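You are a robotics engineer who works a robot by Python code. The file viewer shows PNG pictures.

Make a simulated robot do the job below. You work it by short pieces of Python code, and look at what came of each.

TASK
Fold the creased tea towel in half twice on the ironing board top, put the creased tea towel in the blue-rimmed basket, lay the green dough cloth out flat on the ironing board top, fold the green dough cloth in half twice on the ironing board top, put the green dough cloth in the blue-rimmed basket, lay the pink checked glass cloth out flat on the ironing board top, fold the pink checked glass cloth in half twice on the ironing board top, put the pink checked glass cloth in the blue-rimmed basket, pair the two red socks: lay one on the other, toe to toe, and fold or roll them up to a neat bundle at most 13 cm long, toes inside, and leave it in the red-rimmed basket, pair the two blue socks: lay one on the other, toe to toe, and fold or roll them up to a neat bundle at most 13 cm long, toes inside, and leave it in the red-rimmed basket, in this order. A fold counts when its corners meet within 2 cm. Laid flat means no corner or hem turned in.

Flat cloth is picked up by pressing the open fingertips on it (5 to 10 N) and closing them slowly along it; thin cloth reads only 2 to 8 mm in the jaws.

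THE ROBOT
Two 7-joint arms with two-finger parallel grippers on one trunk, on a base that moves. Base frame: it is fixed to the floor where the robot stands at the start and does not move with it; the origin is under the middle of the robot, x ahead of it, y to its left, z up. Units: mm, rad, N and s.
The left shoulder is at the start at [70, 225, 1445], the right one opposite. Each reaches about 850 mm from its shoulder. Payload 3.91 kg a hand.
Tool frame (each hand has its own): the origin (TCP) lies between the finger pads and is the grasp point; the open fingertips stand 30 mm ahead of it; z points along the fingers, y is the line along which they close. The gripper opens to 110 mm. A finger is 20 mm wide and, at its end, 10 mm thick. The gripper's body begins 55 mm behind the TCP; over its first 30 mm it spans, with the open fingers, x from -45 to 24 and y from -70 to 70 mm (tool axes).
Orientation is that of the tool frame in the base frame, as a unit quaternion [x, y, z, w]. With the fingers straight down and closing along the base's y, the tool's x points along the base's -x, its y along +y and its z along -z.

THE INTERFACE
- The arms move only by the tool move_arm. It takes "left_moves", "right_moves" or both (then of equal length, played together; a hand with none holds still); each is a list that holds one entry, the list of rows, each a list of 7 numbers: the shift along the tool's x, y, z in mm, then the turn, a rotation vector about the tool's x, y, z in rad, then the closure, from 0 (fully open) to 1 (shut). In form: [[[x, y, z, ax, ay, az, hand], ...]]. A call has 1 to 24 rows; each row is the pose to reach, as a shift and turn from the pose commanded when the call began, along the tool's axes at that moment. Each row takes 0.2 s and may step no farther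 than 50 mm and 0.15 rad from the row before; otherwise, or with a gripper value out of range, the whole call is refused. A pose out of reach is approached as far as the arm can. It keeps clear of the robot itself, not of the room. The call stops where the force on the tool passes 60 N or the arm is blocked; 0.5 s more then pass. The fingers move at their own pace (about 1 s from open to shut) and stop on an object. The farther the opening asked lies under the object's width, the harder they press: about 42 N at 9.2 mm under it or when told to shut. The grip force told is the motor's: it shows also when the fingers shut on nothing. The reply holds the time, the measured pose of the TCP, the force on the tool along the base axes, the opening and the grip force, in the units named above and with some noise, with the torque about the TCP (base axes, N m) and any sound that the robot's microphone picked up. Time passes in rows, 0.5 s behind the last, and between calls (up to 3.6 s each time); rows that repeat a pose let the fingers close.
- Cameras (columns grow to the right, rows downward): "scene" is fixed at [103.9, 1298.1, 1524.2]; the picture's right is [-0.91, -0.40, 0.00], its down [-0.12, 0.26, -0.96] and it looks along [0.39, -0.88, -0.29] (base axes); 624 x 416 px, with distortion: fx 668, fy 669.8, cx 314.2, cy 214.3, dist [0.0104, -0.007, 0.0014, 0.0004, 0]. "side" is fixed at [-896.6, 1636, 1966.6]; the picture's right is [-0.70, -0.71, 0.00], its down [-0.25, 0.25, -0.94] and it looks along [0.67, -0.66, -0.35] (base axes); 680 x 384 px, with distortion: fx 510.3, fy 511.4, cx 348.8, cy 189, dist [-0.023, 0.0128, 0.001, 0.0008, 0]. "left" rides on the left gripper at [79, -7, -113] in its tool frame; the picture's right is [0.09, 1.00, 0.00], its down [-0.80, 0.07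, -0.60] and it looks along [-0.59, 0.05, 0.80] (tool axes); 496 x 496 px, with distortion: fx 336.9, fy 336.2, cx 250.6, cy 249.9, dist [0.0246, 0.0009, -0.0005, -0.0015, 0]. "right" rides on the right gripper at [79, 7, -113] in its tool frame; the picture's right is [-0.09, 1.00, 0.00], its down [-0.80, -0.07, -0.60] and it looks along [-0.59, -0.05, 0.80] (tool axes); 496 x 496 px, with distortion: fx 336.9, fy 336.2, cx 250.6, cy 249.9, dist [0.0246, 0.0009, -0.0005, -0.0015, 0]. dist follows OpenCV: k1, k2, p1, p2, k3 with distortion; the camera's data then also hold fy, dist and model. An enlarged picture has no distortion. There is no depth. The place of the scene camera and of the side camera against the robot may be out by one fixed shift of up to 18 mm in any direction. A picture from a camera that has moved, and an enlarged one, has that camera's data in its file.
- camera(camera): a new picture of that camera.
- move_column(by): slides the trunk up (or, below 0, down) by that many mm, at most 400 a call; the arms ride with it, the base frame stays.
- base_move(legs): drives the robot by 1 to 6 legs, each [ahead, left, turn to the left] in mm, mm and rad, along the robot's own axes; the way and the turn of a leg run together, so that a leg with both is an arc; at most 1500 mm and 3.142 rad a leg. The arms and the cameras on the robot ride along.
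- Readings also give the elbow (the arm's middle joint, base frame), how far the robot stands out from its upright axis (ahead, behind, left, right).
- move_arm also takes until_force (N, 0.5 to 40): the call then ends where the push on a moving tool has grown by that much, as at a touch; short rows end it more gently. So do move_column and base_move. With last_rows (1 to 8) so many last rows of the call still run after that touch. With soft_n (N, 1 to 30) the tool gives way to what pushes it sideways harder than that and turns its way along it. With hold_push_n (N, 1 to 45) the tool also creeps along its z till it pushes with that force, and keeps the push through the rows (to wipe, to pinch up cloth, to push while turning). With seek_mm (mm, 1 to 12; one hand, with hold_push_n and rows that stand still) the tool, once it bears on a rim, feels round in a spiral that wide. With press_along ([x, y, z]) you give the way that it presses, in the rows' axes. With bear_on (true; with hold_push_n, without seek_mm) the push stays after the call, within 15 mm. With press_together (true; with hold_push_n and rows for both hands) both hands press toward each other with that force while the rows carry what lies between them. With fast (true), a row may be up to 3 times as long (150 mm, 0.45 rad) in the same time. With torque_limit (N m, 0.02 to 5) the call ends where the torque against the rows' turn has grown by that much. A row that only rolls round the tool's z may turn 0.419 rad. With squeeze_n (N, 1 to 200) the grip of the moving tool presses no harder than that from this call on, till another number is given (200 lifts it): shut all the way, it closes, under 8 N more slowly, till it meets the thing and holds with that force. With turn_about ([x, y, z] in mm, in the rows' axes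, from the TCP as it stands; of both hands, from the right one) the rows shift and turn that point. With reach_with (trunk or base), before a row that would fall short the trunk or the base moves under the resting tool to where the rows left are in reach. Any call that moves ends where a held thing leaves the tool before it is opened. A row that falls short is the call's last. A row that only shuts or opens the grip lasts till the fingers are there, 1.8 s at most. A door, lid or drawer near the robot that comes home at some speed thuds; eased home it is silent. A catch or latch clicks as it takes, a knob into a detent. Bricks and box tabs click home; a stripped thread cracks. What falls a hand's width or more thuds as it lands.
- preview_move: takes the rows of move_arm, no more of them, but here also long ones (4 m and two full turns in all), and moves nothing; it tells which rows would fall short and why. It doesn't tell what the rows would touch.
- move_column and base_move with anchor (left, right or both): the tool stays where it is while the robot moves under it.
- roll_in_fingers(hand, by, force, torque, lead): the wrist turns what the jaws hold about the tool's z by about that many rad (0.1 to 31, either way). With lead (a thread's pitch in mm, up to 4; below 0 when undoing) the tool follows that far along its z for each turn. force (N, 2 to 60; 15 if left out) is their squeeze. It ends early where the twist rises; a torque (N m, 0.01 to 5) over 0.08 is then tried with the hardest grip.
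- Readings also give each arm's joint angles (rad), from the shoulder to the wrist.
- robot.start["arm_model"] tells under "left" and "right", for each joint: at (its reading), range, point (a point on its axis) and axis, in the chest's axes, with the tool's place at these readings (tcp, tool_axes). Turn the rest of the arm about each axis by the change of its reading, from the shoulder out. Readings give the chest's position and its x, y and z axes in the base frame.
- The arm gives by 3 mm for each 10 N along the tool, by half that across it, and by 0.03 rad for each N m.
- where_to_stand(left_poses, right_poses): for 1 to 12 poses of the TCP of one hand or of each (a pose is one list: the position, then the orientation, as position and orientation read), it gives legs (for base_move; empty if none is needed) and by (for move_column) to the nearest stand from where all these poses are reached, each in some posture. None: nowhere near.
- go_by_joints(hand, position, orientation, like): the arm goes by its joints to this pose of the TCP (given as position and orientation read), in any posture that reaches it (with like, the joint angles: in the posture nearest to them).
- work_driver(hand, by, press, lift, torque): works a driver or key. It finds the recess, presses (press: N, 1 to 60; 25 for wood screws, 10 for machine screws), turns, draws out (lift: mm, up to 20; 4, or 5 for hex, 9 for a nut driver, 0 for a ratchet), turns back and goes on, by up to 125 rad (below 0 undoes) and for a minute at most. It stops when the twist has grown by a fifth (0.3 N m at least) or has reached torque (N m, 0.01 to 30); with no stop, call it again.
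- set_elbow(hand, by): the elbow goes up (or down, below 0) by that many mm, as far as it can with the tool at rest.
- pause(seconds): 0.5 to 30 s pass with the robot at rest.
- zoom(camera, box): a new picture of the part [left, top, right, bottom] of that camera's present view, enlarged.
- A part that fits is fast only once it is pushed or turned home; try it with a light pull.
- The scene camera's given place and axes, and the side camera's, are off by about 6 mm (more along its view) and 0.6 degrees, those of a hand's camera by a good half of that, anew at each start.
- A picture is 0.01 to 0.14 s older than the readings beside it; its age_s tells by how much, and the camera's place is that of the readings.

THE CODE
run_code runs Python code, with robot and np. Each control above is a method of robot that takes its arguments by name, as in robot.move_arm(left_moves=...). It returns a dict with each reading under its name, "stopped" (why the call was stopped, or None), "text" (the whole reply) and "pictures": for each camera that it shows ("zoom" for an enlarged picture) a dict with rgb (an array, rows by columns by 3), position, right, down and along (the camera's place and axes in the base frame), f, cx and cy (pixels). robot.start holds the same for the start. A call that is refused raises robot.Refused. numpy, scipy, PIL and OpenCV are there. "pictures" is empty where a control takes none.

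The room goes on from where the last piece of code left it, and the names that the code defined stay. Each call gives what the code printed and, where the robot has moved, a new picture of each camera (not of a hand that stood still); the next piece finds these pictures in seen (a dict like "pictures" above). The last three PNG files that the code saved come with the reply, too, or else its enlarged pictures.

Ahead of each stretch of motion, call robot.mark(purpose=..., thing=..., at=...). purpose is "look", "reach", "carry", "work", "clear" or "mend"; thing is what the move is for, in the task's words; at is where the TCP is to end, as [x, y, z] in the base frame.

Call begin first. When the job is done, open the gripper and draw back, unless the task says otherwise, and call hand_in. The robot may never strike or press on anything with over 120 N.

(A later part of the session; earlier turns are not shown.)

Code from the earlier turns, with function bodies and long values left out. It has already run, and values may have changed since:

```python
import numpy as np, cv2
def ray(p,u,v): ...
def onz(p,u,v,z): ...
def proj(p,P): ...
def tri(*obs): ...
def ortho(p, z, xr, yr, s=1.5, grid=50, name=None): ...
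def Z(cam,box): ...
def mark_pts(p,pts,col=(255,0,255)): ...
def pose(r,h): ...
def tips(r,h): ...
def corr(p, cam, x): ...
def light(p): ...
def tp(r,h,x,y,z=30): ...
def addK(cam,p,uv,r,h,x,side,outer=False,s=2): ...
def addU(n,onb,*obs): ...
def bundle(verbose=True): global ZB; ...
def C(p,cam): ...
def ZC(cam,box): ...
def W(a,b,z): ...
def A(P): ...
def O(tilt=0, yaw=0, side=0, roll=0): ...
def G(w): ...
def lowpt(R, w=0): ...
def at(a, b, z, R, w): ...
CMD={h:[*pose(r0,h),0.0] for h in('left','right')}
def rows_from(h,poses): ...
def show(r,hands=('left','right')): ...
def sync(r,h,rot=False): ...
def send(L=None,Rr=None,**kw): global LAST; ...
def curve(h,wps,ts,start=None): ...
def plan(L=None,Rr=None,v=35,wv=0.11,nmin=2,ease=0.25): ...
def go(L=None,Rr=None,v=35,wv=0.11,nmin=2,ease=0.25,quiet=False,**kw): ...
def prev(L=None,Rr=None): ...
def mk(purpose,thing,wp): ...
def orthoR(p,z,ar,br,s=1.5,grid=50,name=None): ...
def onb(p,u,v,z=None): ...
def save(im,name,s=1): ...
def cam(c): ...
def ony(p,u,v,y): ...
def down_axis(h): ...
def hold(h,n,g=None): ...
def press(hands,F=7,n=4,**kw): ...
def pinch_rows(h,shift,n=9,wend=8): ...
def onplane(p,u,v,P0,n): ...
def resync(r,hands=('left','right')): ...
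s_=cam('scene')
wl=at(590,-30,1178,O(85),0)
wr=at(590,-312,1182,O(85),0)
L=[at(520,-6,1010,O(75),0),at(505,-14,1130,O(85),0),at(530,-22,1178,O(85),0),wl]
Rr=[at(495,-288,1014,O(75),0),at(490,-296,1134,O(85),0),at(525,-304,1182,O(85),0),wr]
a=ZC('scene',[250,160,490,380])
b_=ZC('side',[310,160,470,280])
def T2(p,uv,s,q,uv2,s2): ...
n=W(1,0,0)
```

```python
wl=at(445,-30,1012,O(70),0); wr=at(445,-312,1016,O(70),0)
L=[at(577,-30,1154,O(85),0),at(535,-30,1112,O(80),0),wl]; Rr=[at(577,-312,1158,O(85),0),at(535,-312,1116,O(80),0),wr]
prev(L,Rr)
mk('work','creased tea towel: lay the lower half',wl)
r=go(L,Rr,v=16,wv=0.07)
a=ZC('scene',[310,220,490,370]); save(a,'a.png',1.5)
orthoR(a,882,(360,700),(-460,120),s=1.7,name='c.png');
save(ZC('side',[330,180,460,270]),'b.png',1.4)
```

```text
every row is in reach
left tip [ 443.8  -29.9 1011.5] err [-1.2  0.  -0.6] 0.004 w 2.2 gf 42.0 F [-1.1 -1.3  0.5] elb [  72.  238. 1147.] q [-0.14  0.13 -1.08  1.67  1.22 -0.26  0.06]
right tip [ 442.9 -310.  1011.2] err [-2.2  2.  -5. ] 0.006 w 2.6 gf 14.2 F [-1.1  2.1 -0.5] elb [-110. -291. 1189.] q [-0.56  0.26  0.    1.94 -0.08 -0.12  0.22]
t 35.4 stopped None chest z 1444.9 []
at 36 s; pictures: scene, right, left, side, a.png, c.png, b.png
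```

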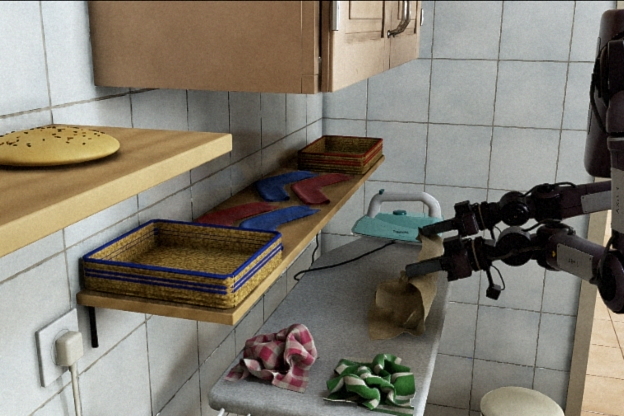

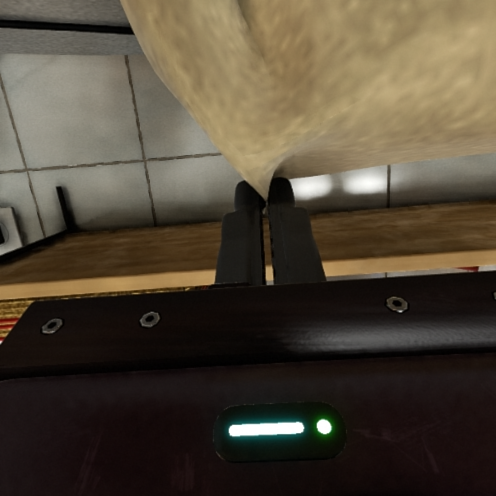

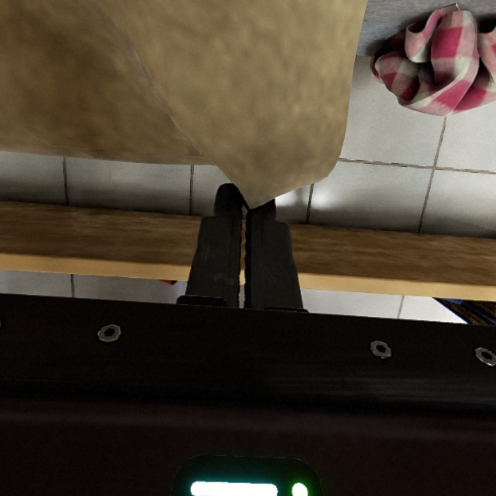

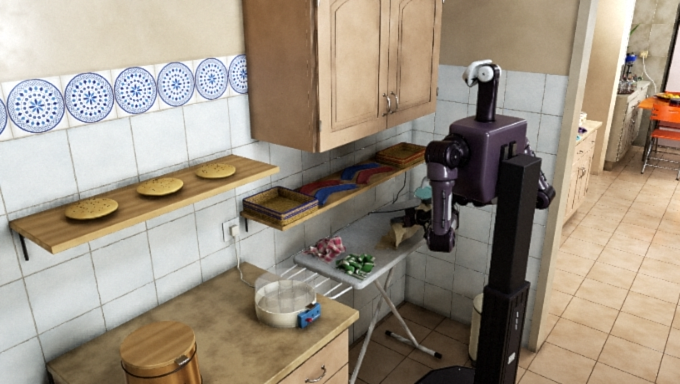

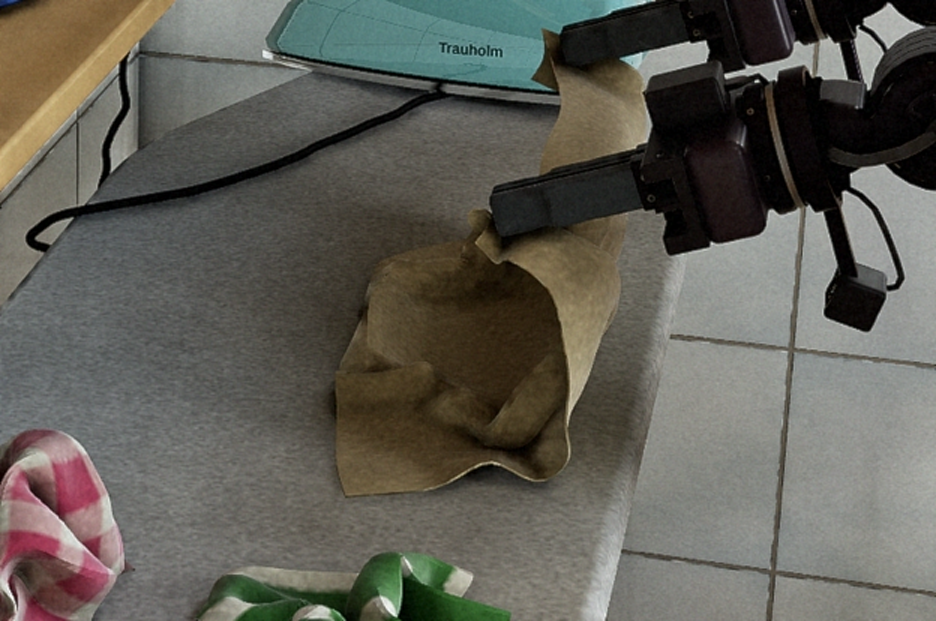

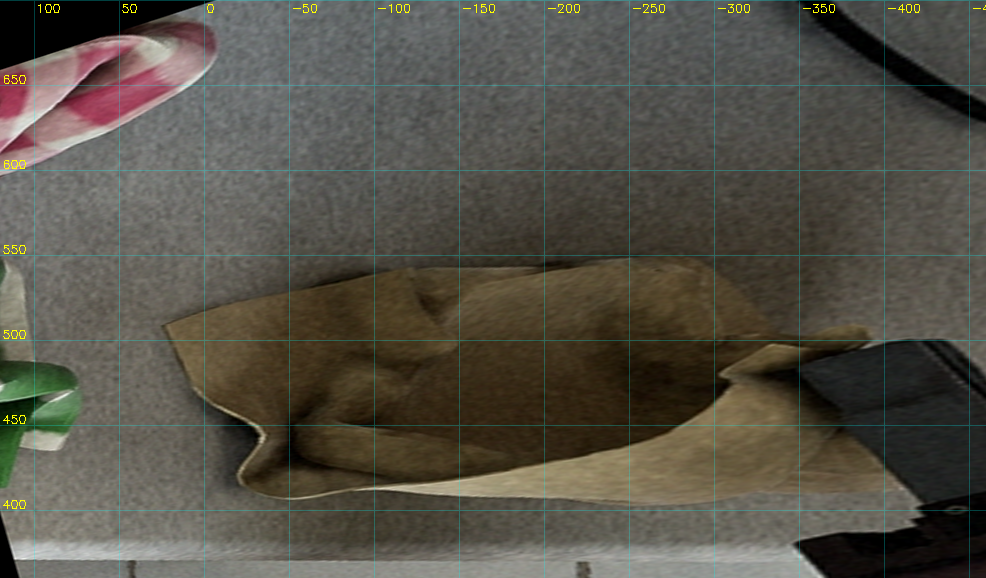

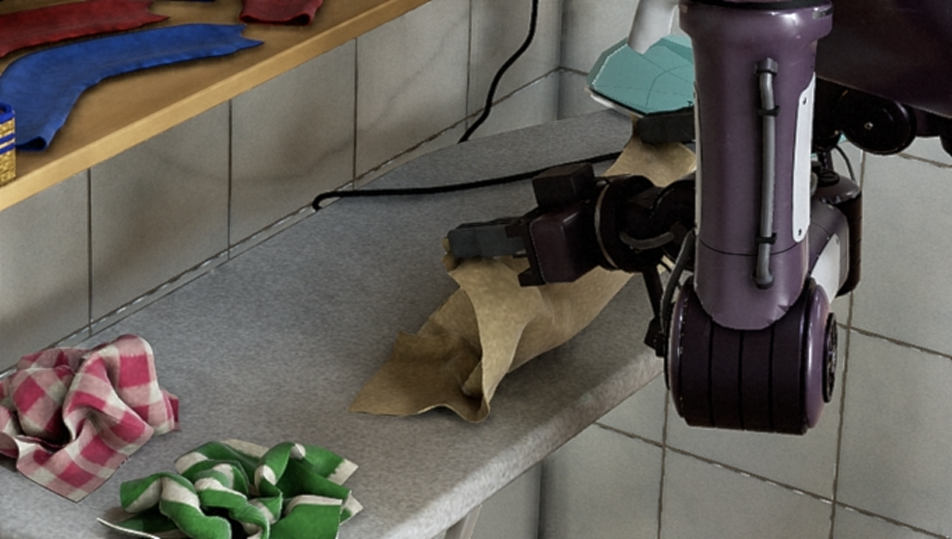

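```python
bl,br=18,-264
def both(a,z,t,bl=None,br=None,dz=4):
    return at(a,bl,z,O(t),0),at(a+1,br,z+dz,O(t),0)
pts=[(425,1120,62,-10,-292),(398,1205,60,10,-272),(390,1120,60,bl,br)]
L=[both(*p)[0] for p in pts]; Rr=[both(*p)[1] for p in pts]
pts2=[(450,1060,60,bl,br),(560,975,55,bl,br),(680,892,45,bl,br)]
L2=[both(*p)[0] for p in pts2]; R2=[both(*p)[1] for p in pts2]
prev(L+L2,Rr+R2)
```

```text
left hand would fall short: row 1, 2, 3 (row 1: the arm would meet the robot's body; short by 19.0 mm and 0.017 rad; another posture of the arm reaches the last pose; with reach_with the robot looks for a place from which the rows are in reach)
right hand would fall short: row 2, 3 (row 2: joint 4 at its end (1 is at the shoulder); short by 40.0 mm and 0.017 rad; another posture of the arm reaches the last pose; with reach_with the robot looks for a place from which the rows are in reach)
at 36 s; pictures: scene, side
```

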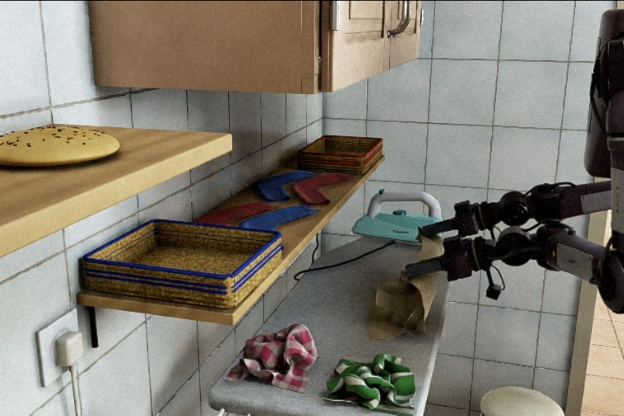

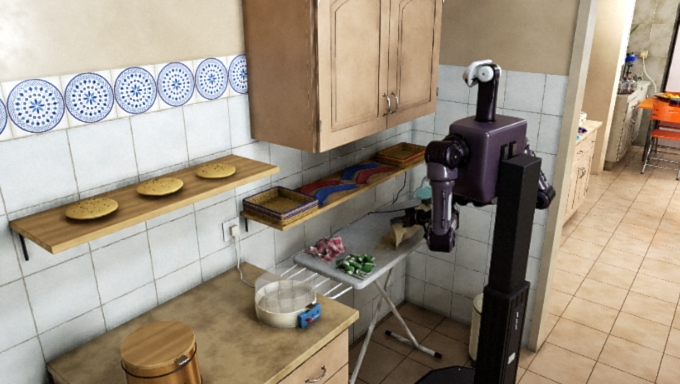

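```python
def both(a,z,t,bl,br,yl=0,yr=0,dz=4):
    return at(a,bl,z,O(t,yl),0),at(a+1,br,z+dz,O(t,yr),0)
for t,aa,yl in((45,415,-10),(35,410,-10),(50,410,-25),(40,420,-15)):
    pts=[(450,1110,58,-10,-292,yl/2),(aa+10,1195,t,10,-272,yl),(aa,1120,t,bl,br,yl),(470,1060,45,bl,br,yl/2),(560,975,45,bl,br),(680,892,45,bl,br)]
    print(t,aa,yl); prev([both(*p)[0] for p in pts],[both(*p)[1] for p in pts])
```

```text
45 415 -10
left hand would fall short: row 2, 3 (row 2: the arm would meet the robot's body; short by 80.0 mm and 0.209 rad; another posture of the arm reaches the last pose; with reach_with the robot looks for a place from which the rows are in reach)
35 410 -10
left hand would fall short: row 2, 3 (row 2: the arm would meet the robot's body; short by 84.0 mm and 0.367 rad; another posture of the arm reaches the last pose; with reach_with the robot looks for a place from which the rows are in reach)
50 410 -25
left hand would fall short: row 2, 3 (row 2: the arm would meet the robot's body; short by 79.0 mm and 0.209 rad; another posture of the arm reaches the last pose; with reach_with the robot looks for a place from which the rows are in reach)
40 420 -15
left hand would fall short: row 2, 3 (row 2: the arm would meet the robot's body; short by 79.0 mm and 0.297 rad; another posture of the arm reaches the last pose; with reach_with the robot looks for a place from which the rows are in reach)
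at 36 s; pictures: scene, side
```

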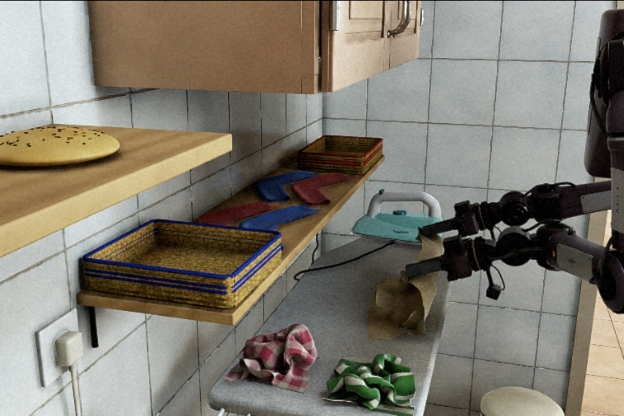

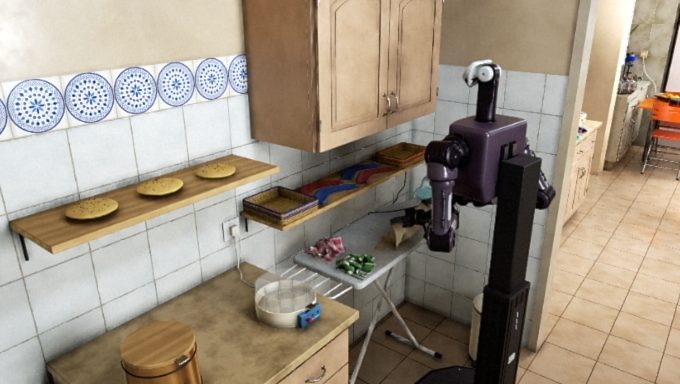

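```python
import re
def prevq(L=None,Rr=None):
    args={}
    if L: args['left_moves']=[rows_from('left',L)]
    if Rr: args['right_moves']=[rows_from('right',Rr)]
    t=robot.preview_move(**args)['text']
    return 'ok' if 'every row' in t else re.sub(r'; another posture.*|; with reach_with.*','',t.replace('would fall short: ','').replace('\n',' | '))[:150]
for t,yl,aa,bb in((80,-30,410,18),(85,-45,410,18),(60,-45,410,18),(45,-50,410,18),(90,-20,420,18),(60,0,410,100),(45,0,410,100),(75,-20,410,70),(20,0,420,18),(60,-20,450,18),(85,-20,450,18)):
    pts=[(450,1110,(70+t)/2,(bb-30)/2,0,yl/2),(aa+10,1195,t,bb,0,yl),(aa,1120,t,bb,0,yl)]
    print(t,yl,aa,bb,prevq([both(*p)[0] for p in pts]))
```

```text
80 -30 410 18 ok
85 -45 410 18 ok
60 -45 410 18 left hand row 2 (row 2: joint 4 at its end (1 is at the shoulder); short by 22.0 mm and 0.087 rad
45 -50 410 18 ok
90 -20 420 18 ok
60 0 410 100 left hand row 2, 3 (row 2: the arm would meet the robot's body; short by 100.0 mm and 0.07 rad
45 0 410 100 left hand row 2, 3 (row 2: the arm would meet the robot's body; short by 102.0 mm and 0.192 rad
75 -20 410 70 left hand row 2 (row 2: the arm would meet the robot's body; short by 41.0 mm and 0.07 rad
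20 0 420 18 left hand row 1, 2, 3 (row 1: the arm would meet the robot's body; short by 9.0 mm and 0.035 rad
60 -20 450 18 left hand row 2 (row 2: the arm would meet the robot's body; short by 45.0 mm and 0.087 rad
85 -20 450 18 ok
at 36 s; pictures: scene, side
```

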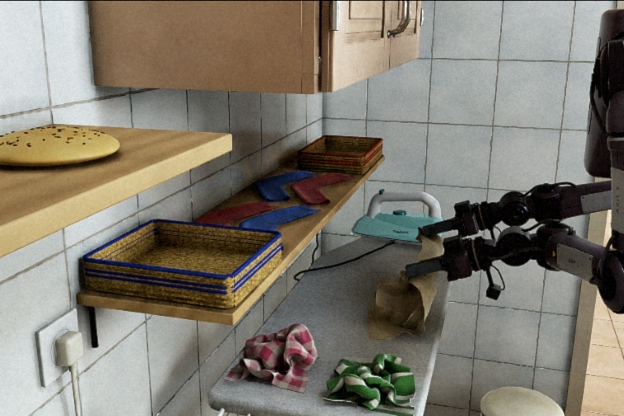

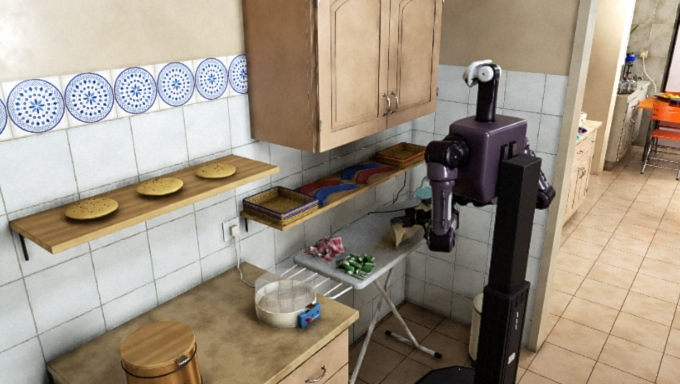

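```python
pts=[(440,1110,80,-8,-290,-15,8),(410,1200,88,10,-272,-32,15),(385,1190,88,16,-266,-35,20),(385,1125,88,bl,br,-35,20)]
L=[both(*p)[0] for p in pts]; Rr=[both(*p)[1] for p in pts]
s=prevq(L,Rr); print(s)
if s=='ok':
    mk('mend','creased tea towel: hang it before the board edge',L[-1])
    r=go(L,Rr,v=22,wv=0.08)
    a=ZC('scene',[330,160,560,380]); save(a,'a.png',1.3)
```

```text
ok
left tip [ 384.    16.1 1125.1] err [-1.  -1.7 -0.1] 0.011 w 3.1 gf 41.9 F [ 0.1 -6.7  2.6] elb [ 101.  446. 1256.] q [-0.22  0.94 -1.15  2.21  0.85  0.09  0.32]
right tip [ 383.2 -258.4 1123.7] err [-2.7  5.4 -5.3] 0.007 w 2.6 gf 14.3 F [-2.7  6.4  0.1] elb [-166. -333. 1247.] q [-0.83  0.43  0.17  2.16 -0.3   0.32  0.33]
t 39.0 stopped None chest z 1444.7 []
at 39 s; pictures: scene, right, left, side, a.png
```

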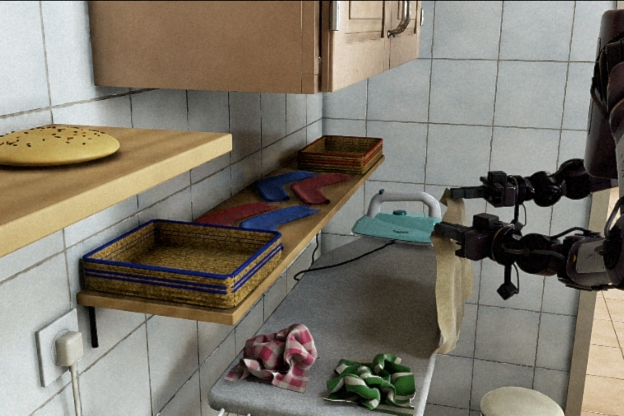

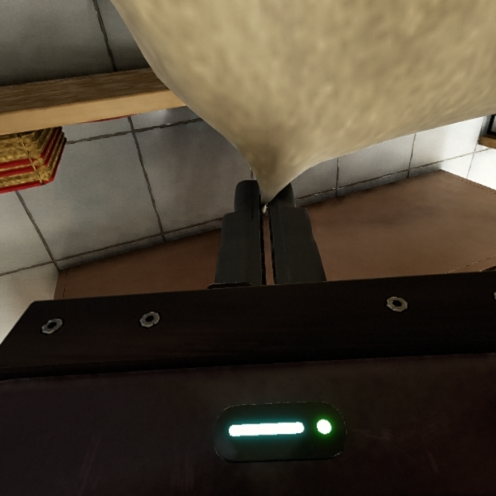

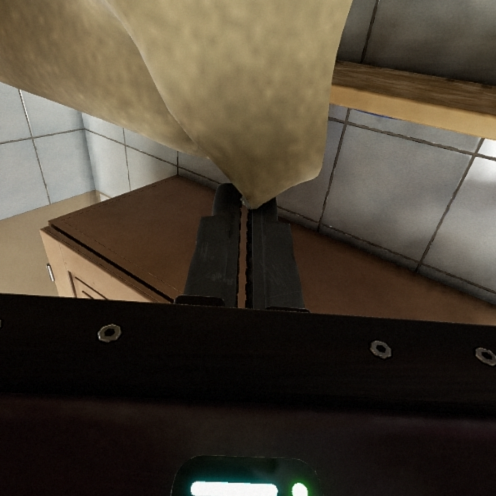

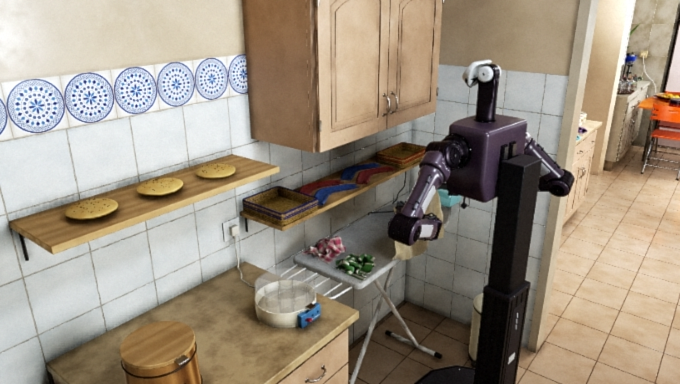

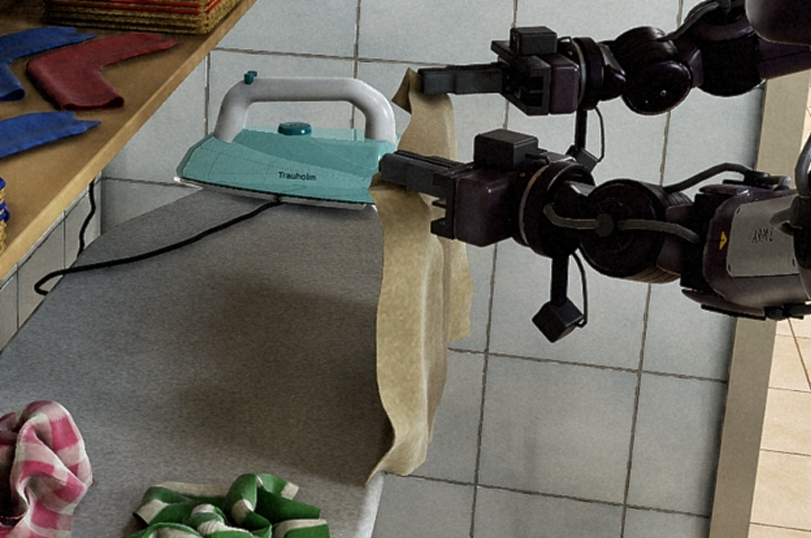

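```python
pts=[(372,1045,82,15,-261,-25,12)]
L=[both(*p)[0] for p in pts]; Rr=[both(*p)[1] for p in pts]
s=prevq(L,Rr); print(s)
if s=='ok':
    mk('mend','creased tea towel: hang it before the board edge',L[-1])
    r=go(L,Rr,v=20,wv=0.08)
    a=ZC('scene',[360,220,560,416]); save(a,'a.png',1.2)
```

```text
ok
left tip [ 371.2   14.6 1044.6] err [-0.8 -0.3 -0.5] 0.004 w 2.4 gf 41.9 F [-0.7 -1.8  1.8] elb [  71.  398. 1210.] q [-0.27  0.7  -1.19  1.98  0.98  0.06  0.27]
right tip [ 370.6 -257.5 1044. ] err [-2.4  3.2 -5. ] 0.008 w 2.6 gf 14.4 F [-3.   2.4  0. ] elb [-168. -299. 1235.] q [-0.81  0.32  0.05  2.02 -0.2   0.28  0.18]
t 42.8 stopped None chest z 1445.2 []
at 43 s; pictures: scene, right, left, side, a.png
```

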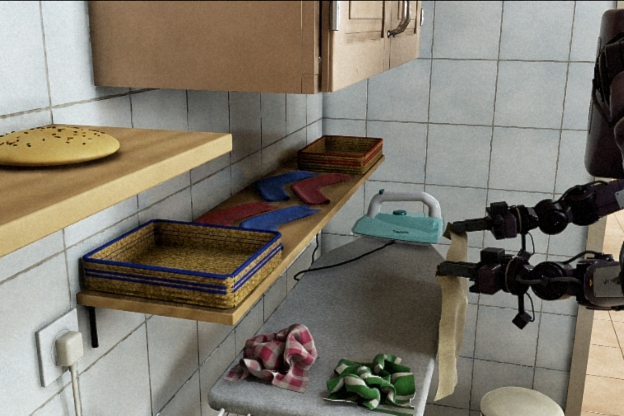

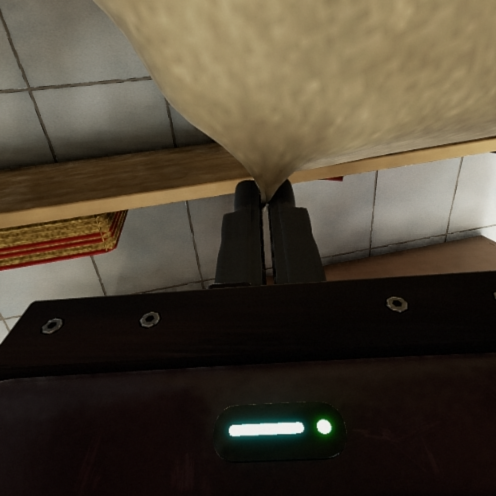

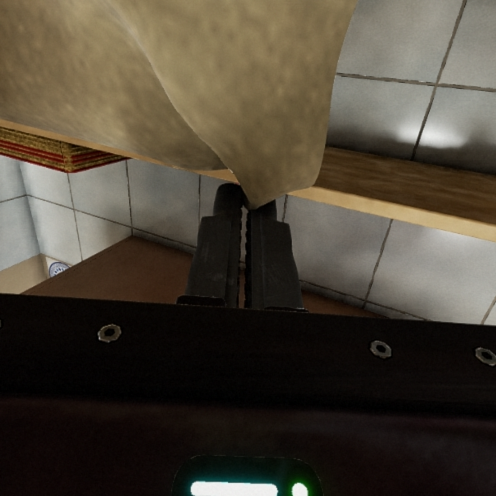

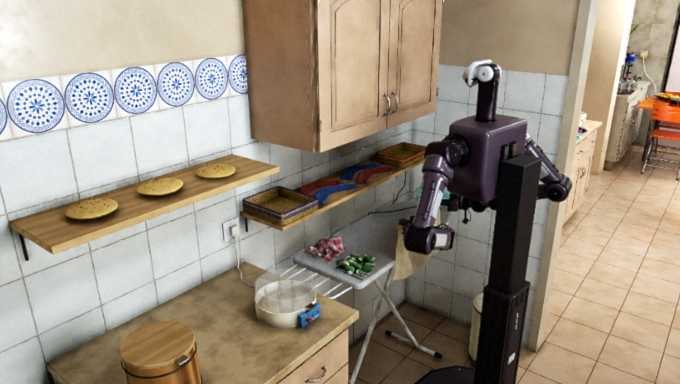

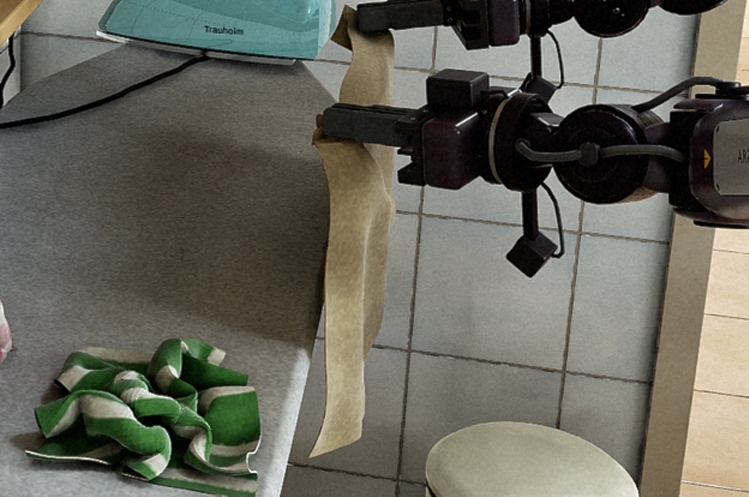

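```python
pts=[(440,978,65,16,-262,-12,6),(540,930,53,17,-264,0,0,3),(676,886,45,17,-264,0,0,1)]
L=[both(*p)[0] for p in pts]; Rr=[both(*p)[1] for p in pts]
s=prevq(L,Rr); print(s)
if s=='ok':
    mk('mend','creased tea towel: draw it flat onto the board',L[-1])
    r=go(L,Rr,v=22,wv=0.08)
    a=ZC('scene',[260,255,460,385]); save(a,'a.png',1.4)
```

```text
ok
left tip [675.1  16.5 887.1] err [-1.  -0.4  1. ] 0.004 w 2.2 gf 42.3 F [-3.4 -2.1  5.3] elb [ 236.  191. 1177.] q [ 0.42  0.03 -0.63  0.91  0.33 -0.62  0.52]
right tip [ 676.2 -260.8  882.8] err [-0.9  3.1 -4.3] 0.008 w 2.6 gf 14.3 F [-2.   1.7 -0.6] elb [ 191. -255. 1188.] q [ 0.48  0.01 -0.18  0.75 -0.07 -0.43  0.1 ]
t 48.6 stopped None chest z 1444.6 []
at 49 s; pictures: scene, right, left, side, a.png
```

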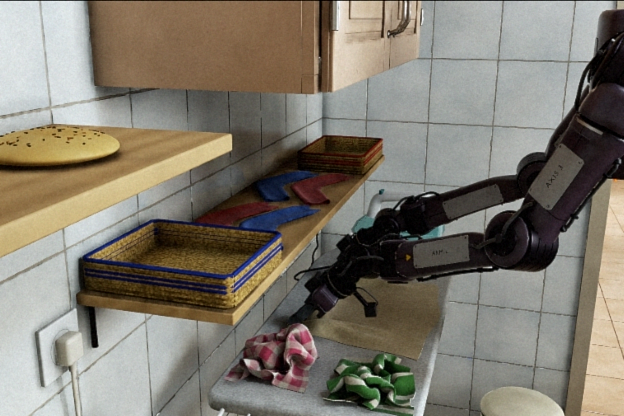

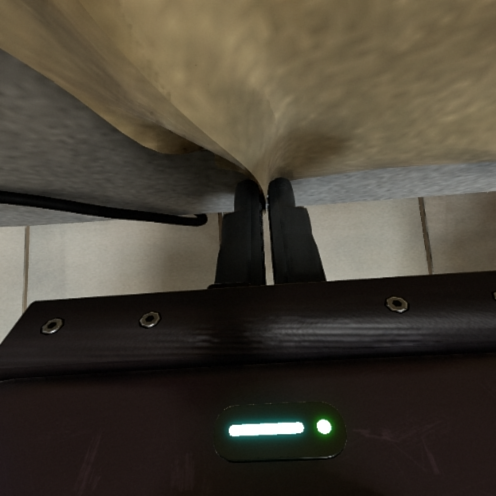

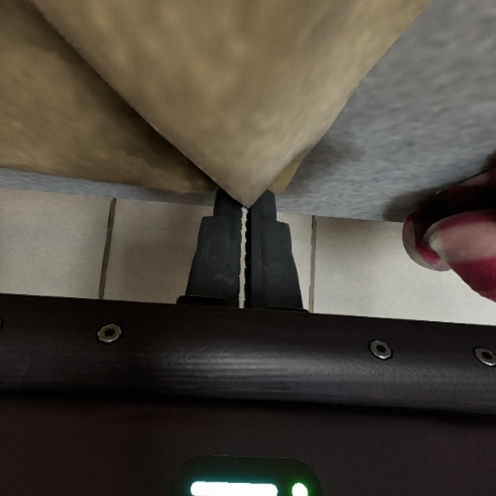

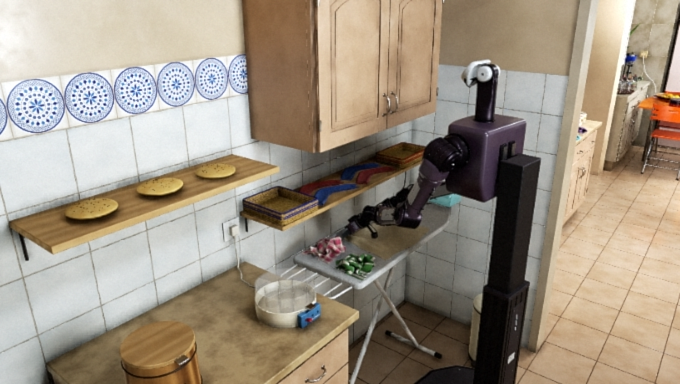

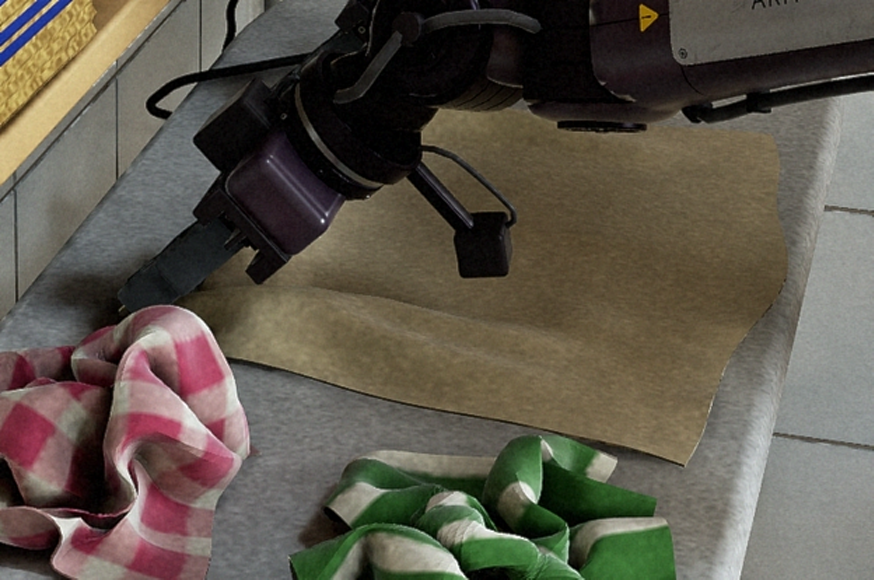

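```python
def unpinch_rows(h,shift,w1=46,n=7):
    P,R,g=CMD[h]; ws=list(np.linspace(4,w1,n+1)[1:])+[w1]; out=[]
    for i,w in enumerate(ws):
        f=([4]+ws)[i]; f=(f-4)/(w1-4)
        out.append((P+np.array(shift)*f,R,G(w)))
    return out
mk('clear','creased tea towel: let go',CMD['left'][0]+W(0,21,0))
r=send(unpinch_rows('left',W(0,21,0)),unpinch_rows('right',W(0,-21,0)),hold_push_n=4,press_along=down_axis('left')); show(r)
RL=O(40,-45); RR=O(40,45)
wl=at(650,70,925,RL,40); wr=at(650,-315,925,RR,40)
L=[at(670,40,908,O(43,-5),46),wl]; Rr=[at(670,-284,908,O(43,5),46),wr]
s=prevq(L+[at(672,58,882,RL,40)],Rr+[at(672,-305,882,RR,40)]); print(s)
mk('reach','creased tea towel far corners',wl)
r=go(L,Rr,v=20,wv=0.1)
pl=cam('left'); pr=cam('right'); ps=ZC('scene',[240,250,460,390])
a=orthoR(pl,881,(560,760),(-80,150),s=2.2); b=orthoR(pr,881,(560,760),(-400,-170),s=2.2)
save(np.hstack([a,b]),'o1.png')
orthoR(ps,881,(360,760),(-400,160),s=1.7,name='o2.png');
```

```text
left tip [675.2  39.3 882.7] err [0. 0. 0.] 0.004 w 46.2 gf 0.2 F [-1.4 -0.8  2.2] elb [ 231.  204. 1173.] q [ 0.39  0.07 -0.6   0.94  0.3  -0.61  0.52]
right tip [ 676.9 -280.5  880.9] err [0. 0. 0.] 0.007 w 46.2 gf 0.1 F [-0.2  3.   2.9] elb [ 195. -265. 1191.] q [ 0.5   0.04 -0.16  0.72 -0.1  -0.41  0.1 ]
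t 51.1 stopped None chest z 1444.6 []
right hand row 3 (row 3: the arm is stretched; short by 32.0 mm and 0.0 rad; the last pose is in reach with the trunk moved by -150.0 mm
left tip [649.6  70.  924.6] err [-0.4 -0.2 -0.4] 0.004 w 40.3 gf 0.1 F [0.3 0.3 1.9] elb [ 239.  291. 1189.] q [ 0.39  0.35 -0.33  1.13 -0.71 -0.5   0.36]
right tip [ 651.3 -318.3  920.8] err [ 1.2 -3.3 -4.2] 0.003 w 40.3 gf 0.1 F [-2.1 -1.2 -1.3] elb [ 270. -339. 1288.] q [ 0.94  0.22  0.35  0.06 -0.7  -0.68 -0.78]
t 54.0 stopped None chest z 1444.6 []
at 54 s; pictures: scene, right, left, side, o1.png, o2.png
```

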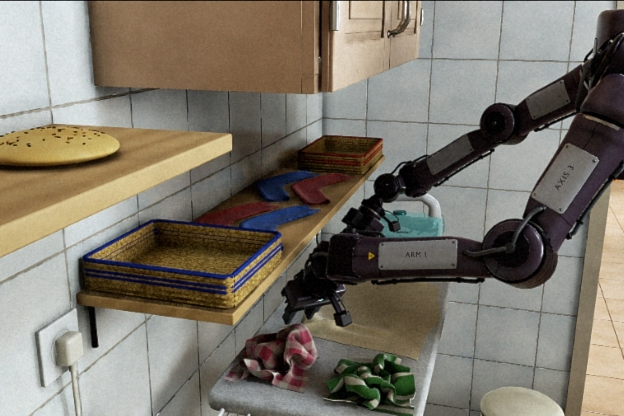

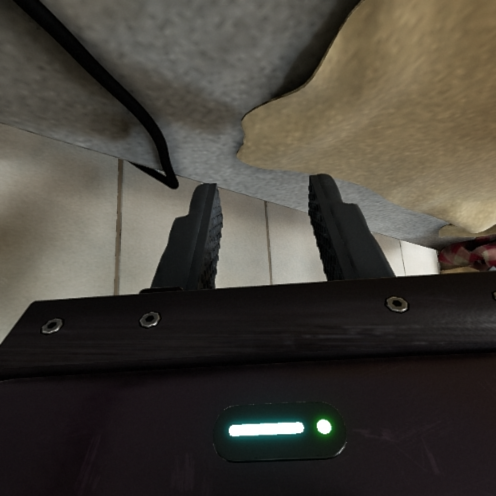

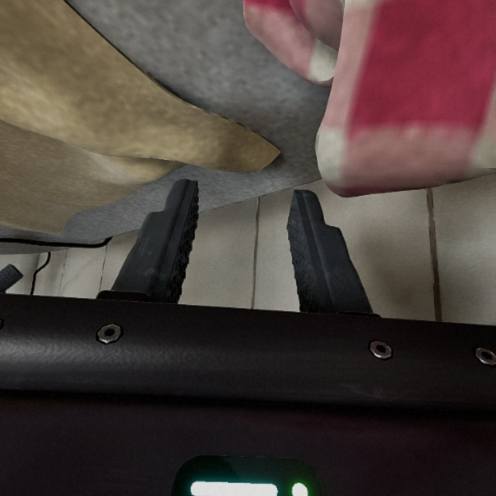

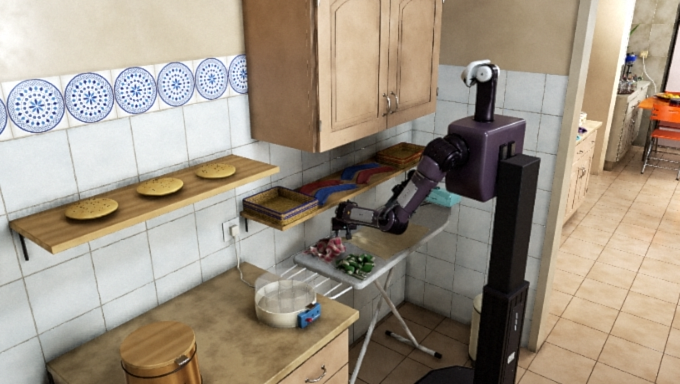

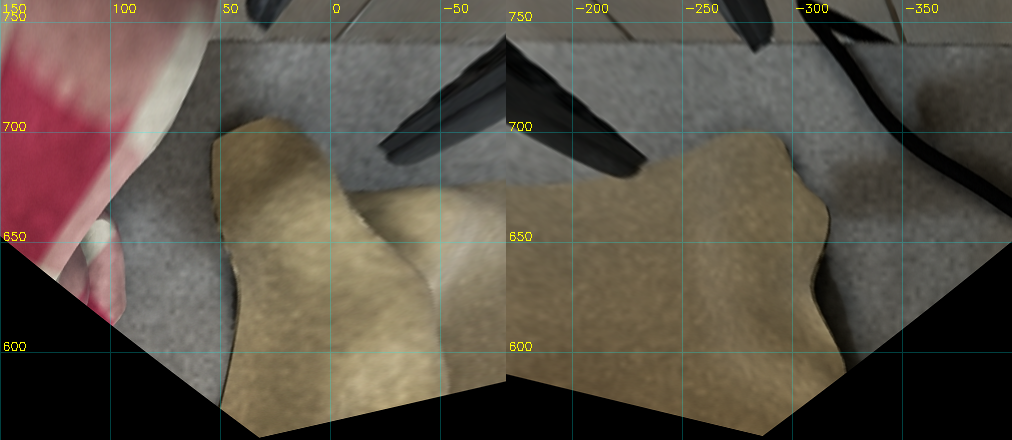

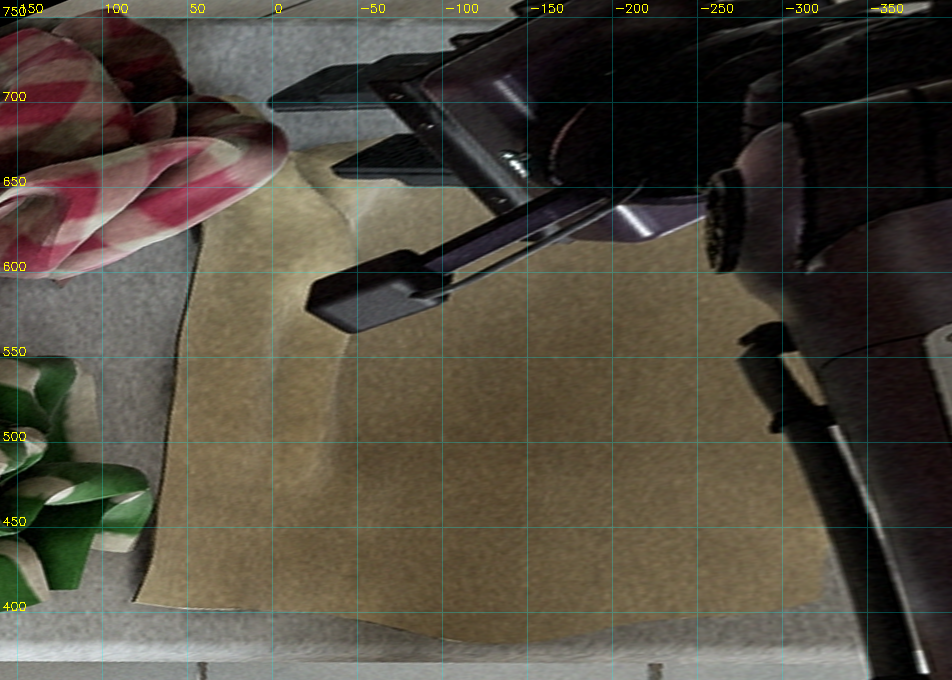

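```python
mk('reach','creased tea towel far corners',CMD['right'][0])
r=robot.move_column(by=-130,anchor='both'); LAST=r; show(r)
a=ZC('left',[130,40,350,260]); b=ZC('right',[160,20,380,240])
save(np.hstack([a['rgb'][::-1,::-1],b['rgb'][::-1,::-1]]),'a.png')
```

```text
left tip [650.4  70.  924.6] err [ 0.3 -0.1 -0.4] 0.004 w 40.3 gf 0.1 F [ 0.3 -0.9  4. ] elb [ 239.  297. 1168.] q [ 0.39  0.37 -0.32  1.2  -0.76 -0.54  0.42]
right tip [ 652.2 -319.1  920.3] err [ 2.1 -4.1 -4.7] 0.003 w 40.3 gf 0.0 F [-2.1 -1.1 -1.3] elb [ 280. -344. 1285.] q [ 1.01  0.26 -0.1   0.05 -0.91 -0.41 -0.39]
t 55.3 stopped None chest z 1421.9 []
at 55 s; pictures: scene, side, a.png
```

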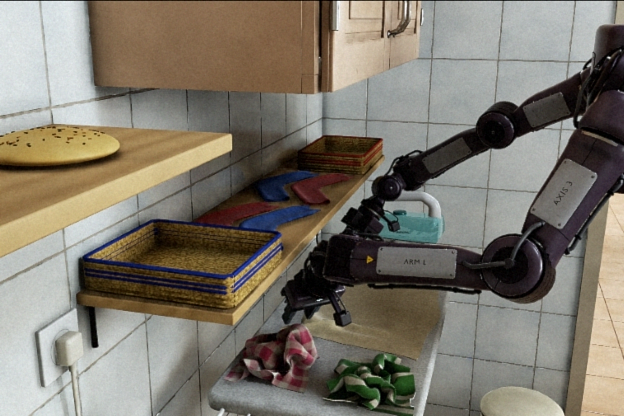

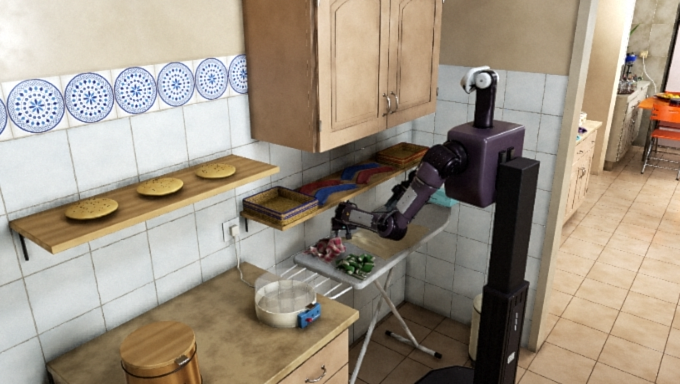

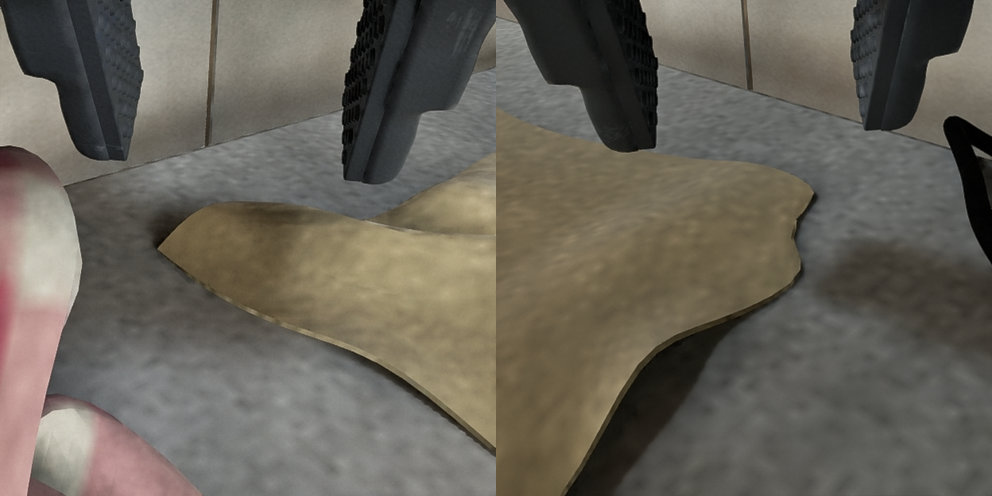

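```python
b=ZC('right',[205,95,290,180]); save(b['rgb'][::-1,::-1].copy(),'a.png',1.5)
print(r['text'][-400:])
```

```text
angles: [1.011, 0.26, -0.098, 0.051, -0.913, -0.412, -0.387]
right_elbow: [327.0, -300.0, 1285.0]
right hand out of reach, approached as far as the arm can: row 1
trunk travel left (down, up): [-916.0, 24.0]
robot x, y, heading: [2.3, 0.6, -0.0]
stands out: [720.0, 260.0, 400.0, 430.0]
chest position: [6.9, -0.1, 1421.9]
chest axes: [[1.0, 0.0, -0.0048], [0.0, 1.0, 0.0001], [0.0048, -0.0001, 1.0]]
at 55 s; pictures: a.png
```

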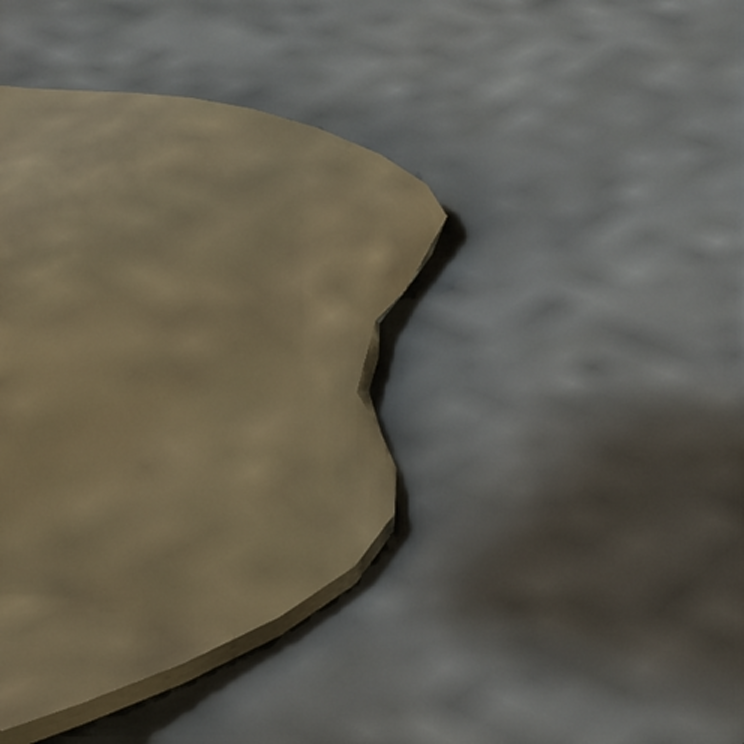

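```python
wr=at(640,-300,935,O(40,35),40)
mk('reach','creased tea towel far corners',wr)
r=go(None,[wr],v=20)
r=robot.move_column(by=-110,anchor='both'); LAST=r; show(r)
b=ZC('right',[180,60,330,210]); save(b['rgb'][::-1,::-1].copy(),'a.png',1.3)
orthoR(b,881,(610,730),(-360,-230),s=5,grid=10,name='b.png');
```

```text
right tip [ 638.4 -303.2  931.8] err [-1.6 -3.2 -3.2] 0.001 w 40.3 gf 0.1 F [-2.2 -1.6 -1.5] elb [ 204. -377. 1217.] q [ 0.68  0.44 -0.49  0.84 -0.88 -0.29  0.38]
t 56.5 stopped None chest z 1420.7 []
left tip [650.3  69.7 925.8] err [ 0.3 -0.5  0.8] 0.004 w 40.3 gf 0.1 F [0.3 0.7 0.6] elb [ 254.  304. 1071.] q [ 0.45  0.4  -0.21  1.44 -1.07 -0.71  0.7 ]
right tip [ 639.2 -303.4  932.5] err [-0.8 -3.4 -2.5] 0.001 w 40.3 gf 0.0 F [-1.5 -0.8 -1.5] elb [ 200. -402. 1125.] q [ 0.71  0.52 -0.39  1.13 -1.11 -0.42  0.63]
t 58.6 stopped None chest z 1312.9 []
at 59 s; pictures: scene, right, side, a.png, b.png
```

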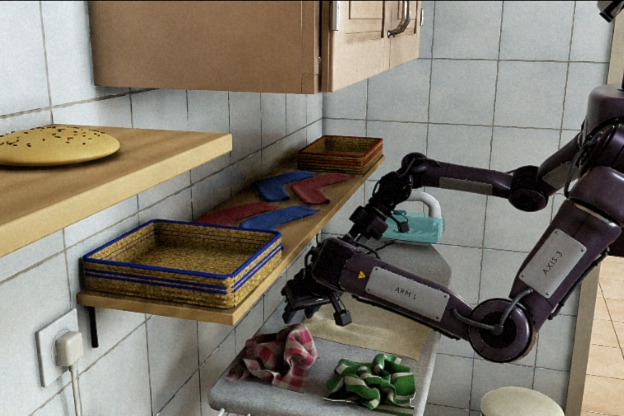

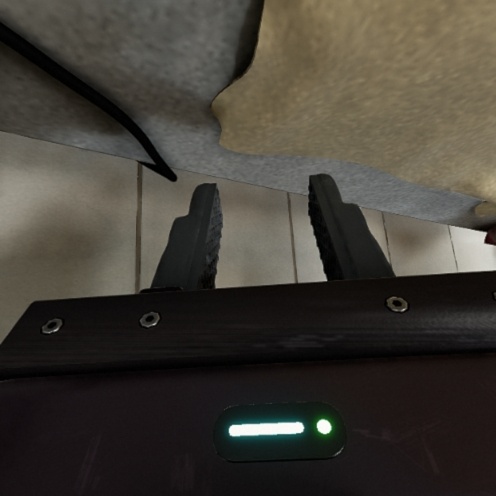

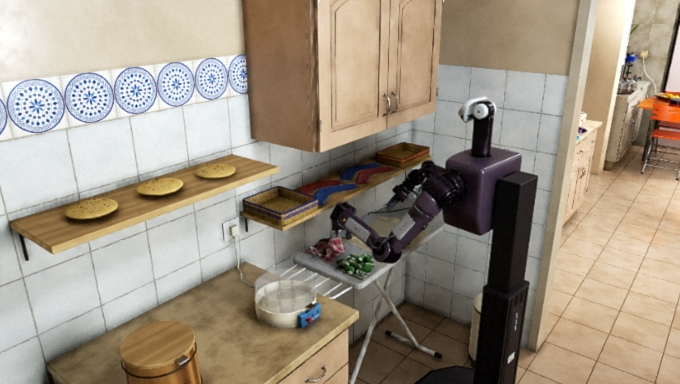

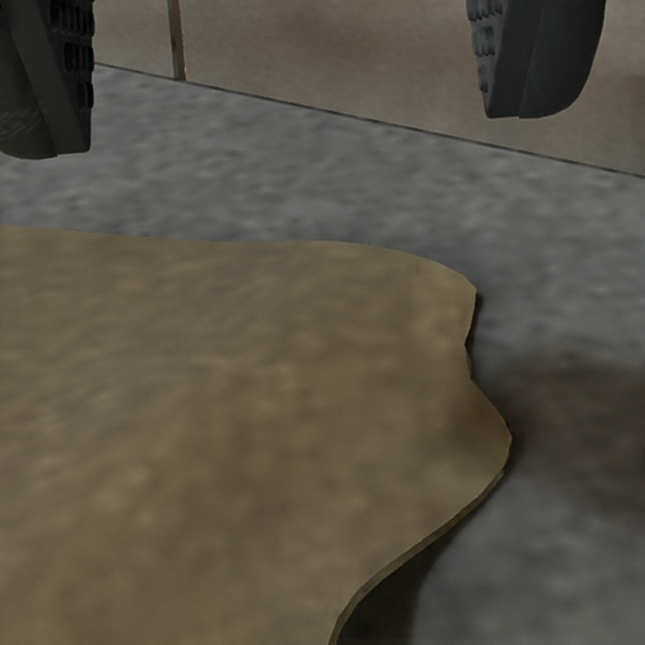

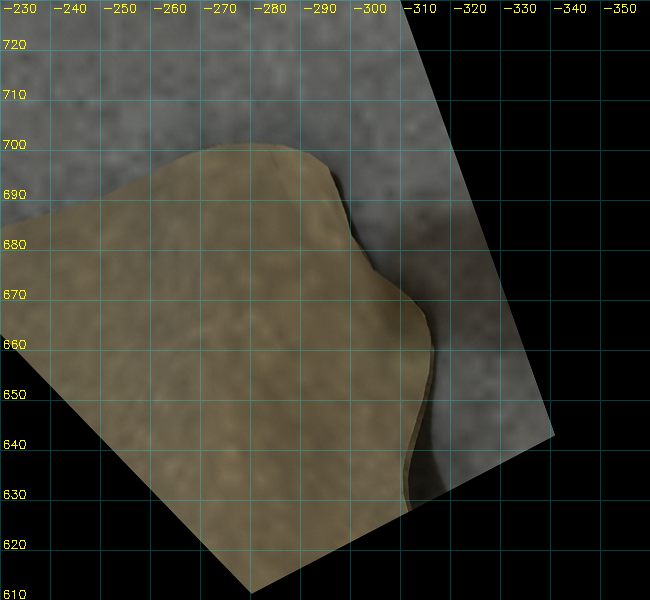

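```python
def fresh(hands=('left','right')):
    for h in hands: CMD[h][0]=pose(LAST,h)[0]
fresh()
RL=O(42,-50); RR=O(42,50)
wl=at(667,40,882.5,RL,40); wr=at(656,-283.5,882.5,RR,40)
L=[at(665,42,905,RL,40),wl]; Rr=[at(654,-285,905,RR,40),wr]
L2=[at(610,40,950,O(50,-70),0),at(550,42,975,O(55,-90),0),at(490,43,945,O(48,-110),0),at(446,43,893,O(38,-125),0)]
R2=[at(605,-281,950,O(50,70),0),at(550,-280,975,O(55,90),0),at(492,-279,945,O(48,110),0),at(450,-279,893,O(38,125),0)]
s=prevq(L,Rr); print(s); print(prevq(L+L2,Rr+R2))
if s=='ok':
    mk('reach','creased tea towel far corners',wl)
    r=go(L,Rr,v=15)
    r=press(['left','right'],7,3)
    a=ZC('left',[130,80,370,320]); b=ZC('right',[130,80,370,320])
    save(np.hstack([a['rgb'][::-1,::-1],b['rgb'][::-1,::-1]]),'a.png')
```

```text
ok
ok
left tip [667.   40.1 881.2] err [-0.2  0.2 -1.4] 0.005 w 40.3 gf 0.0 F [1.2 0.  2.2] elb [ 265.  287. 1072.] q [ 0.49  0.35 -0.29  1.24 -0.92 -0.58  0.48]
right tip [ 655.7 -282.8  881.5] err [-0.3  0.8 -1. ] 0.003 w 40.3 gf 0.3 F [-0.9 -0.9  0.8] elb [ 251. -372. 1155.] q [ 0.91  0.4  -0.53  0.62 -1.12 -0.19  0.21]
t 60.7 stopped None chest z 1313.0 []
left tip [666.9  40.1 880.8] err [0. 0. 0.] 0.01 w 40.3 gf 0.0 F [ 1.9 -0.6  6.5] elb [ 266.  287. 1073.] q [ 0.49  0.35 -0.3   1.23 -0.91 -0.57  0.48]
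right tip [ 655.9 -282.8  880.8] err [0. 0. 0.] 0.008 w 40.3 gf 0.1 F [-1.9 -1.5  7.2] elb [ 252. -371. 1155.] q [ 0.91  0.39 -0.54  0.61 -1.11 -0.18  0.19]
t 61.6 stopped None chest z 1313.2 []
at 62 s; pictures: scene, right, left, side, a.png
```

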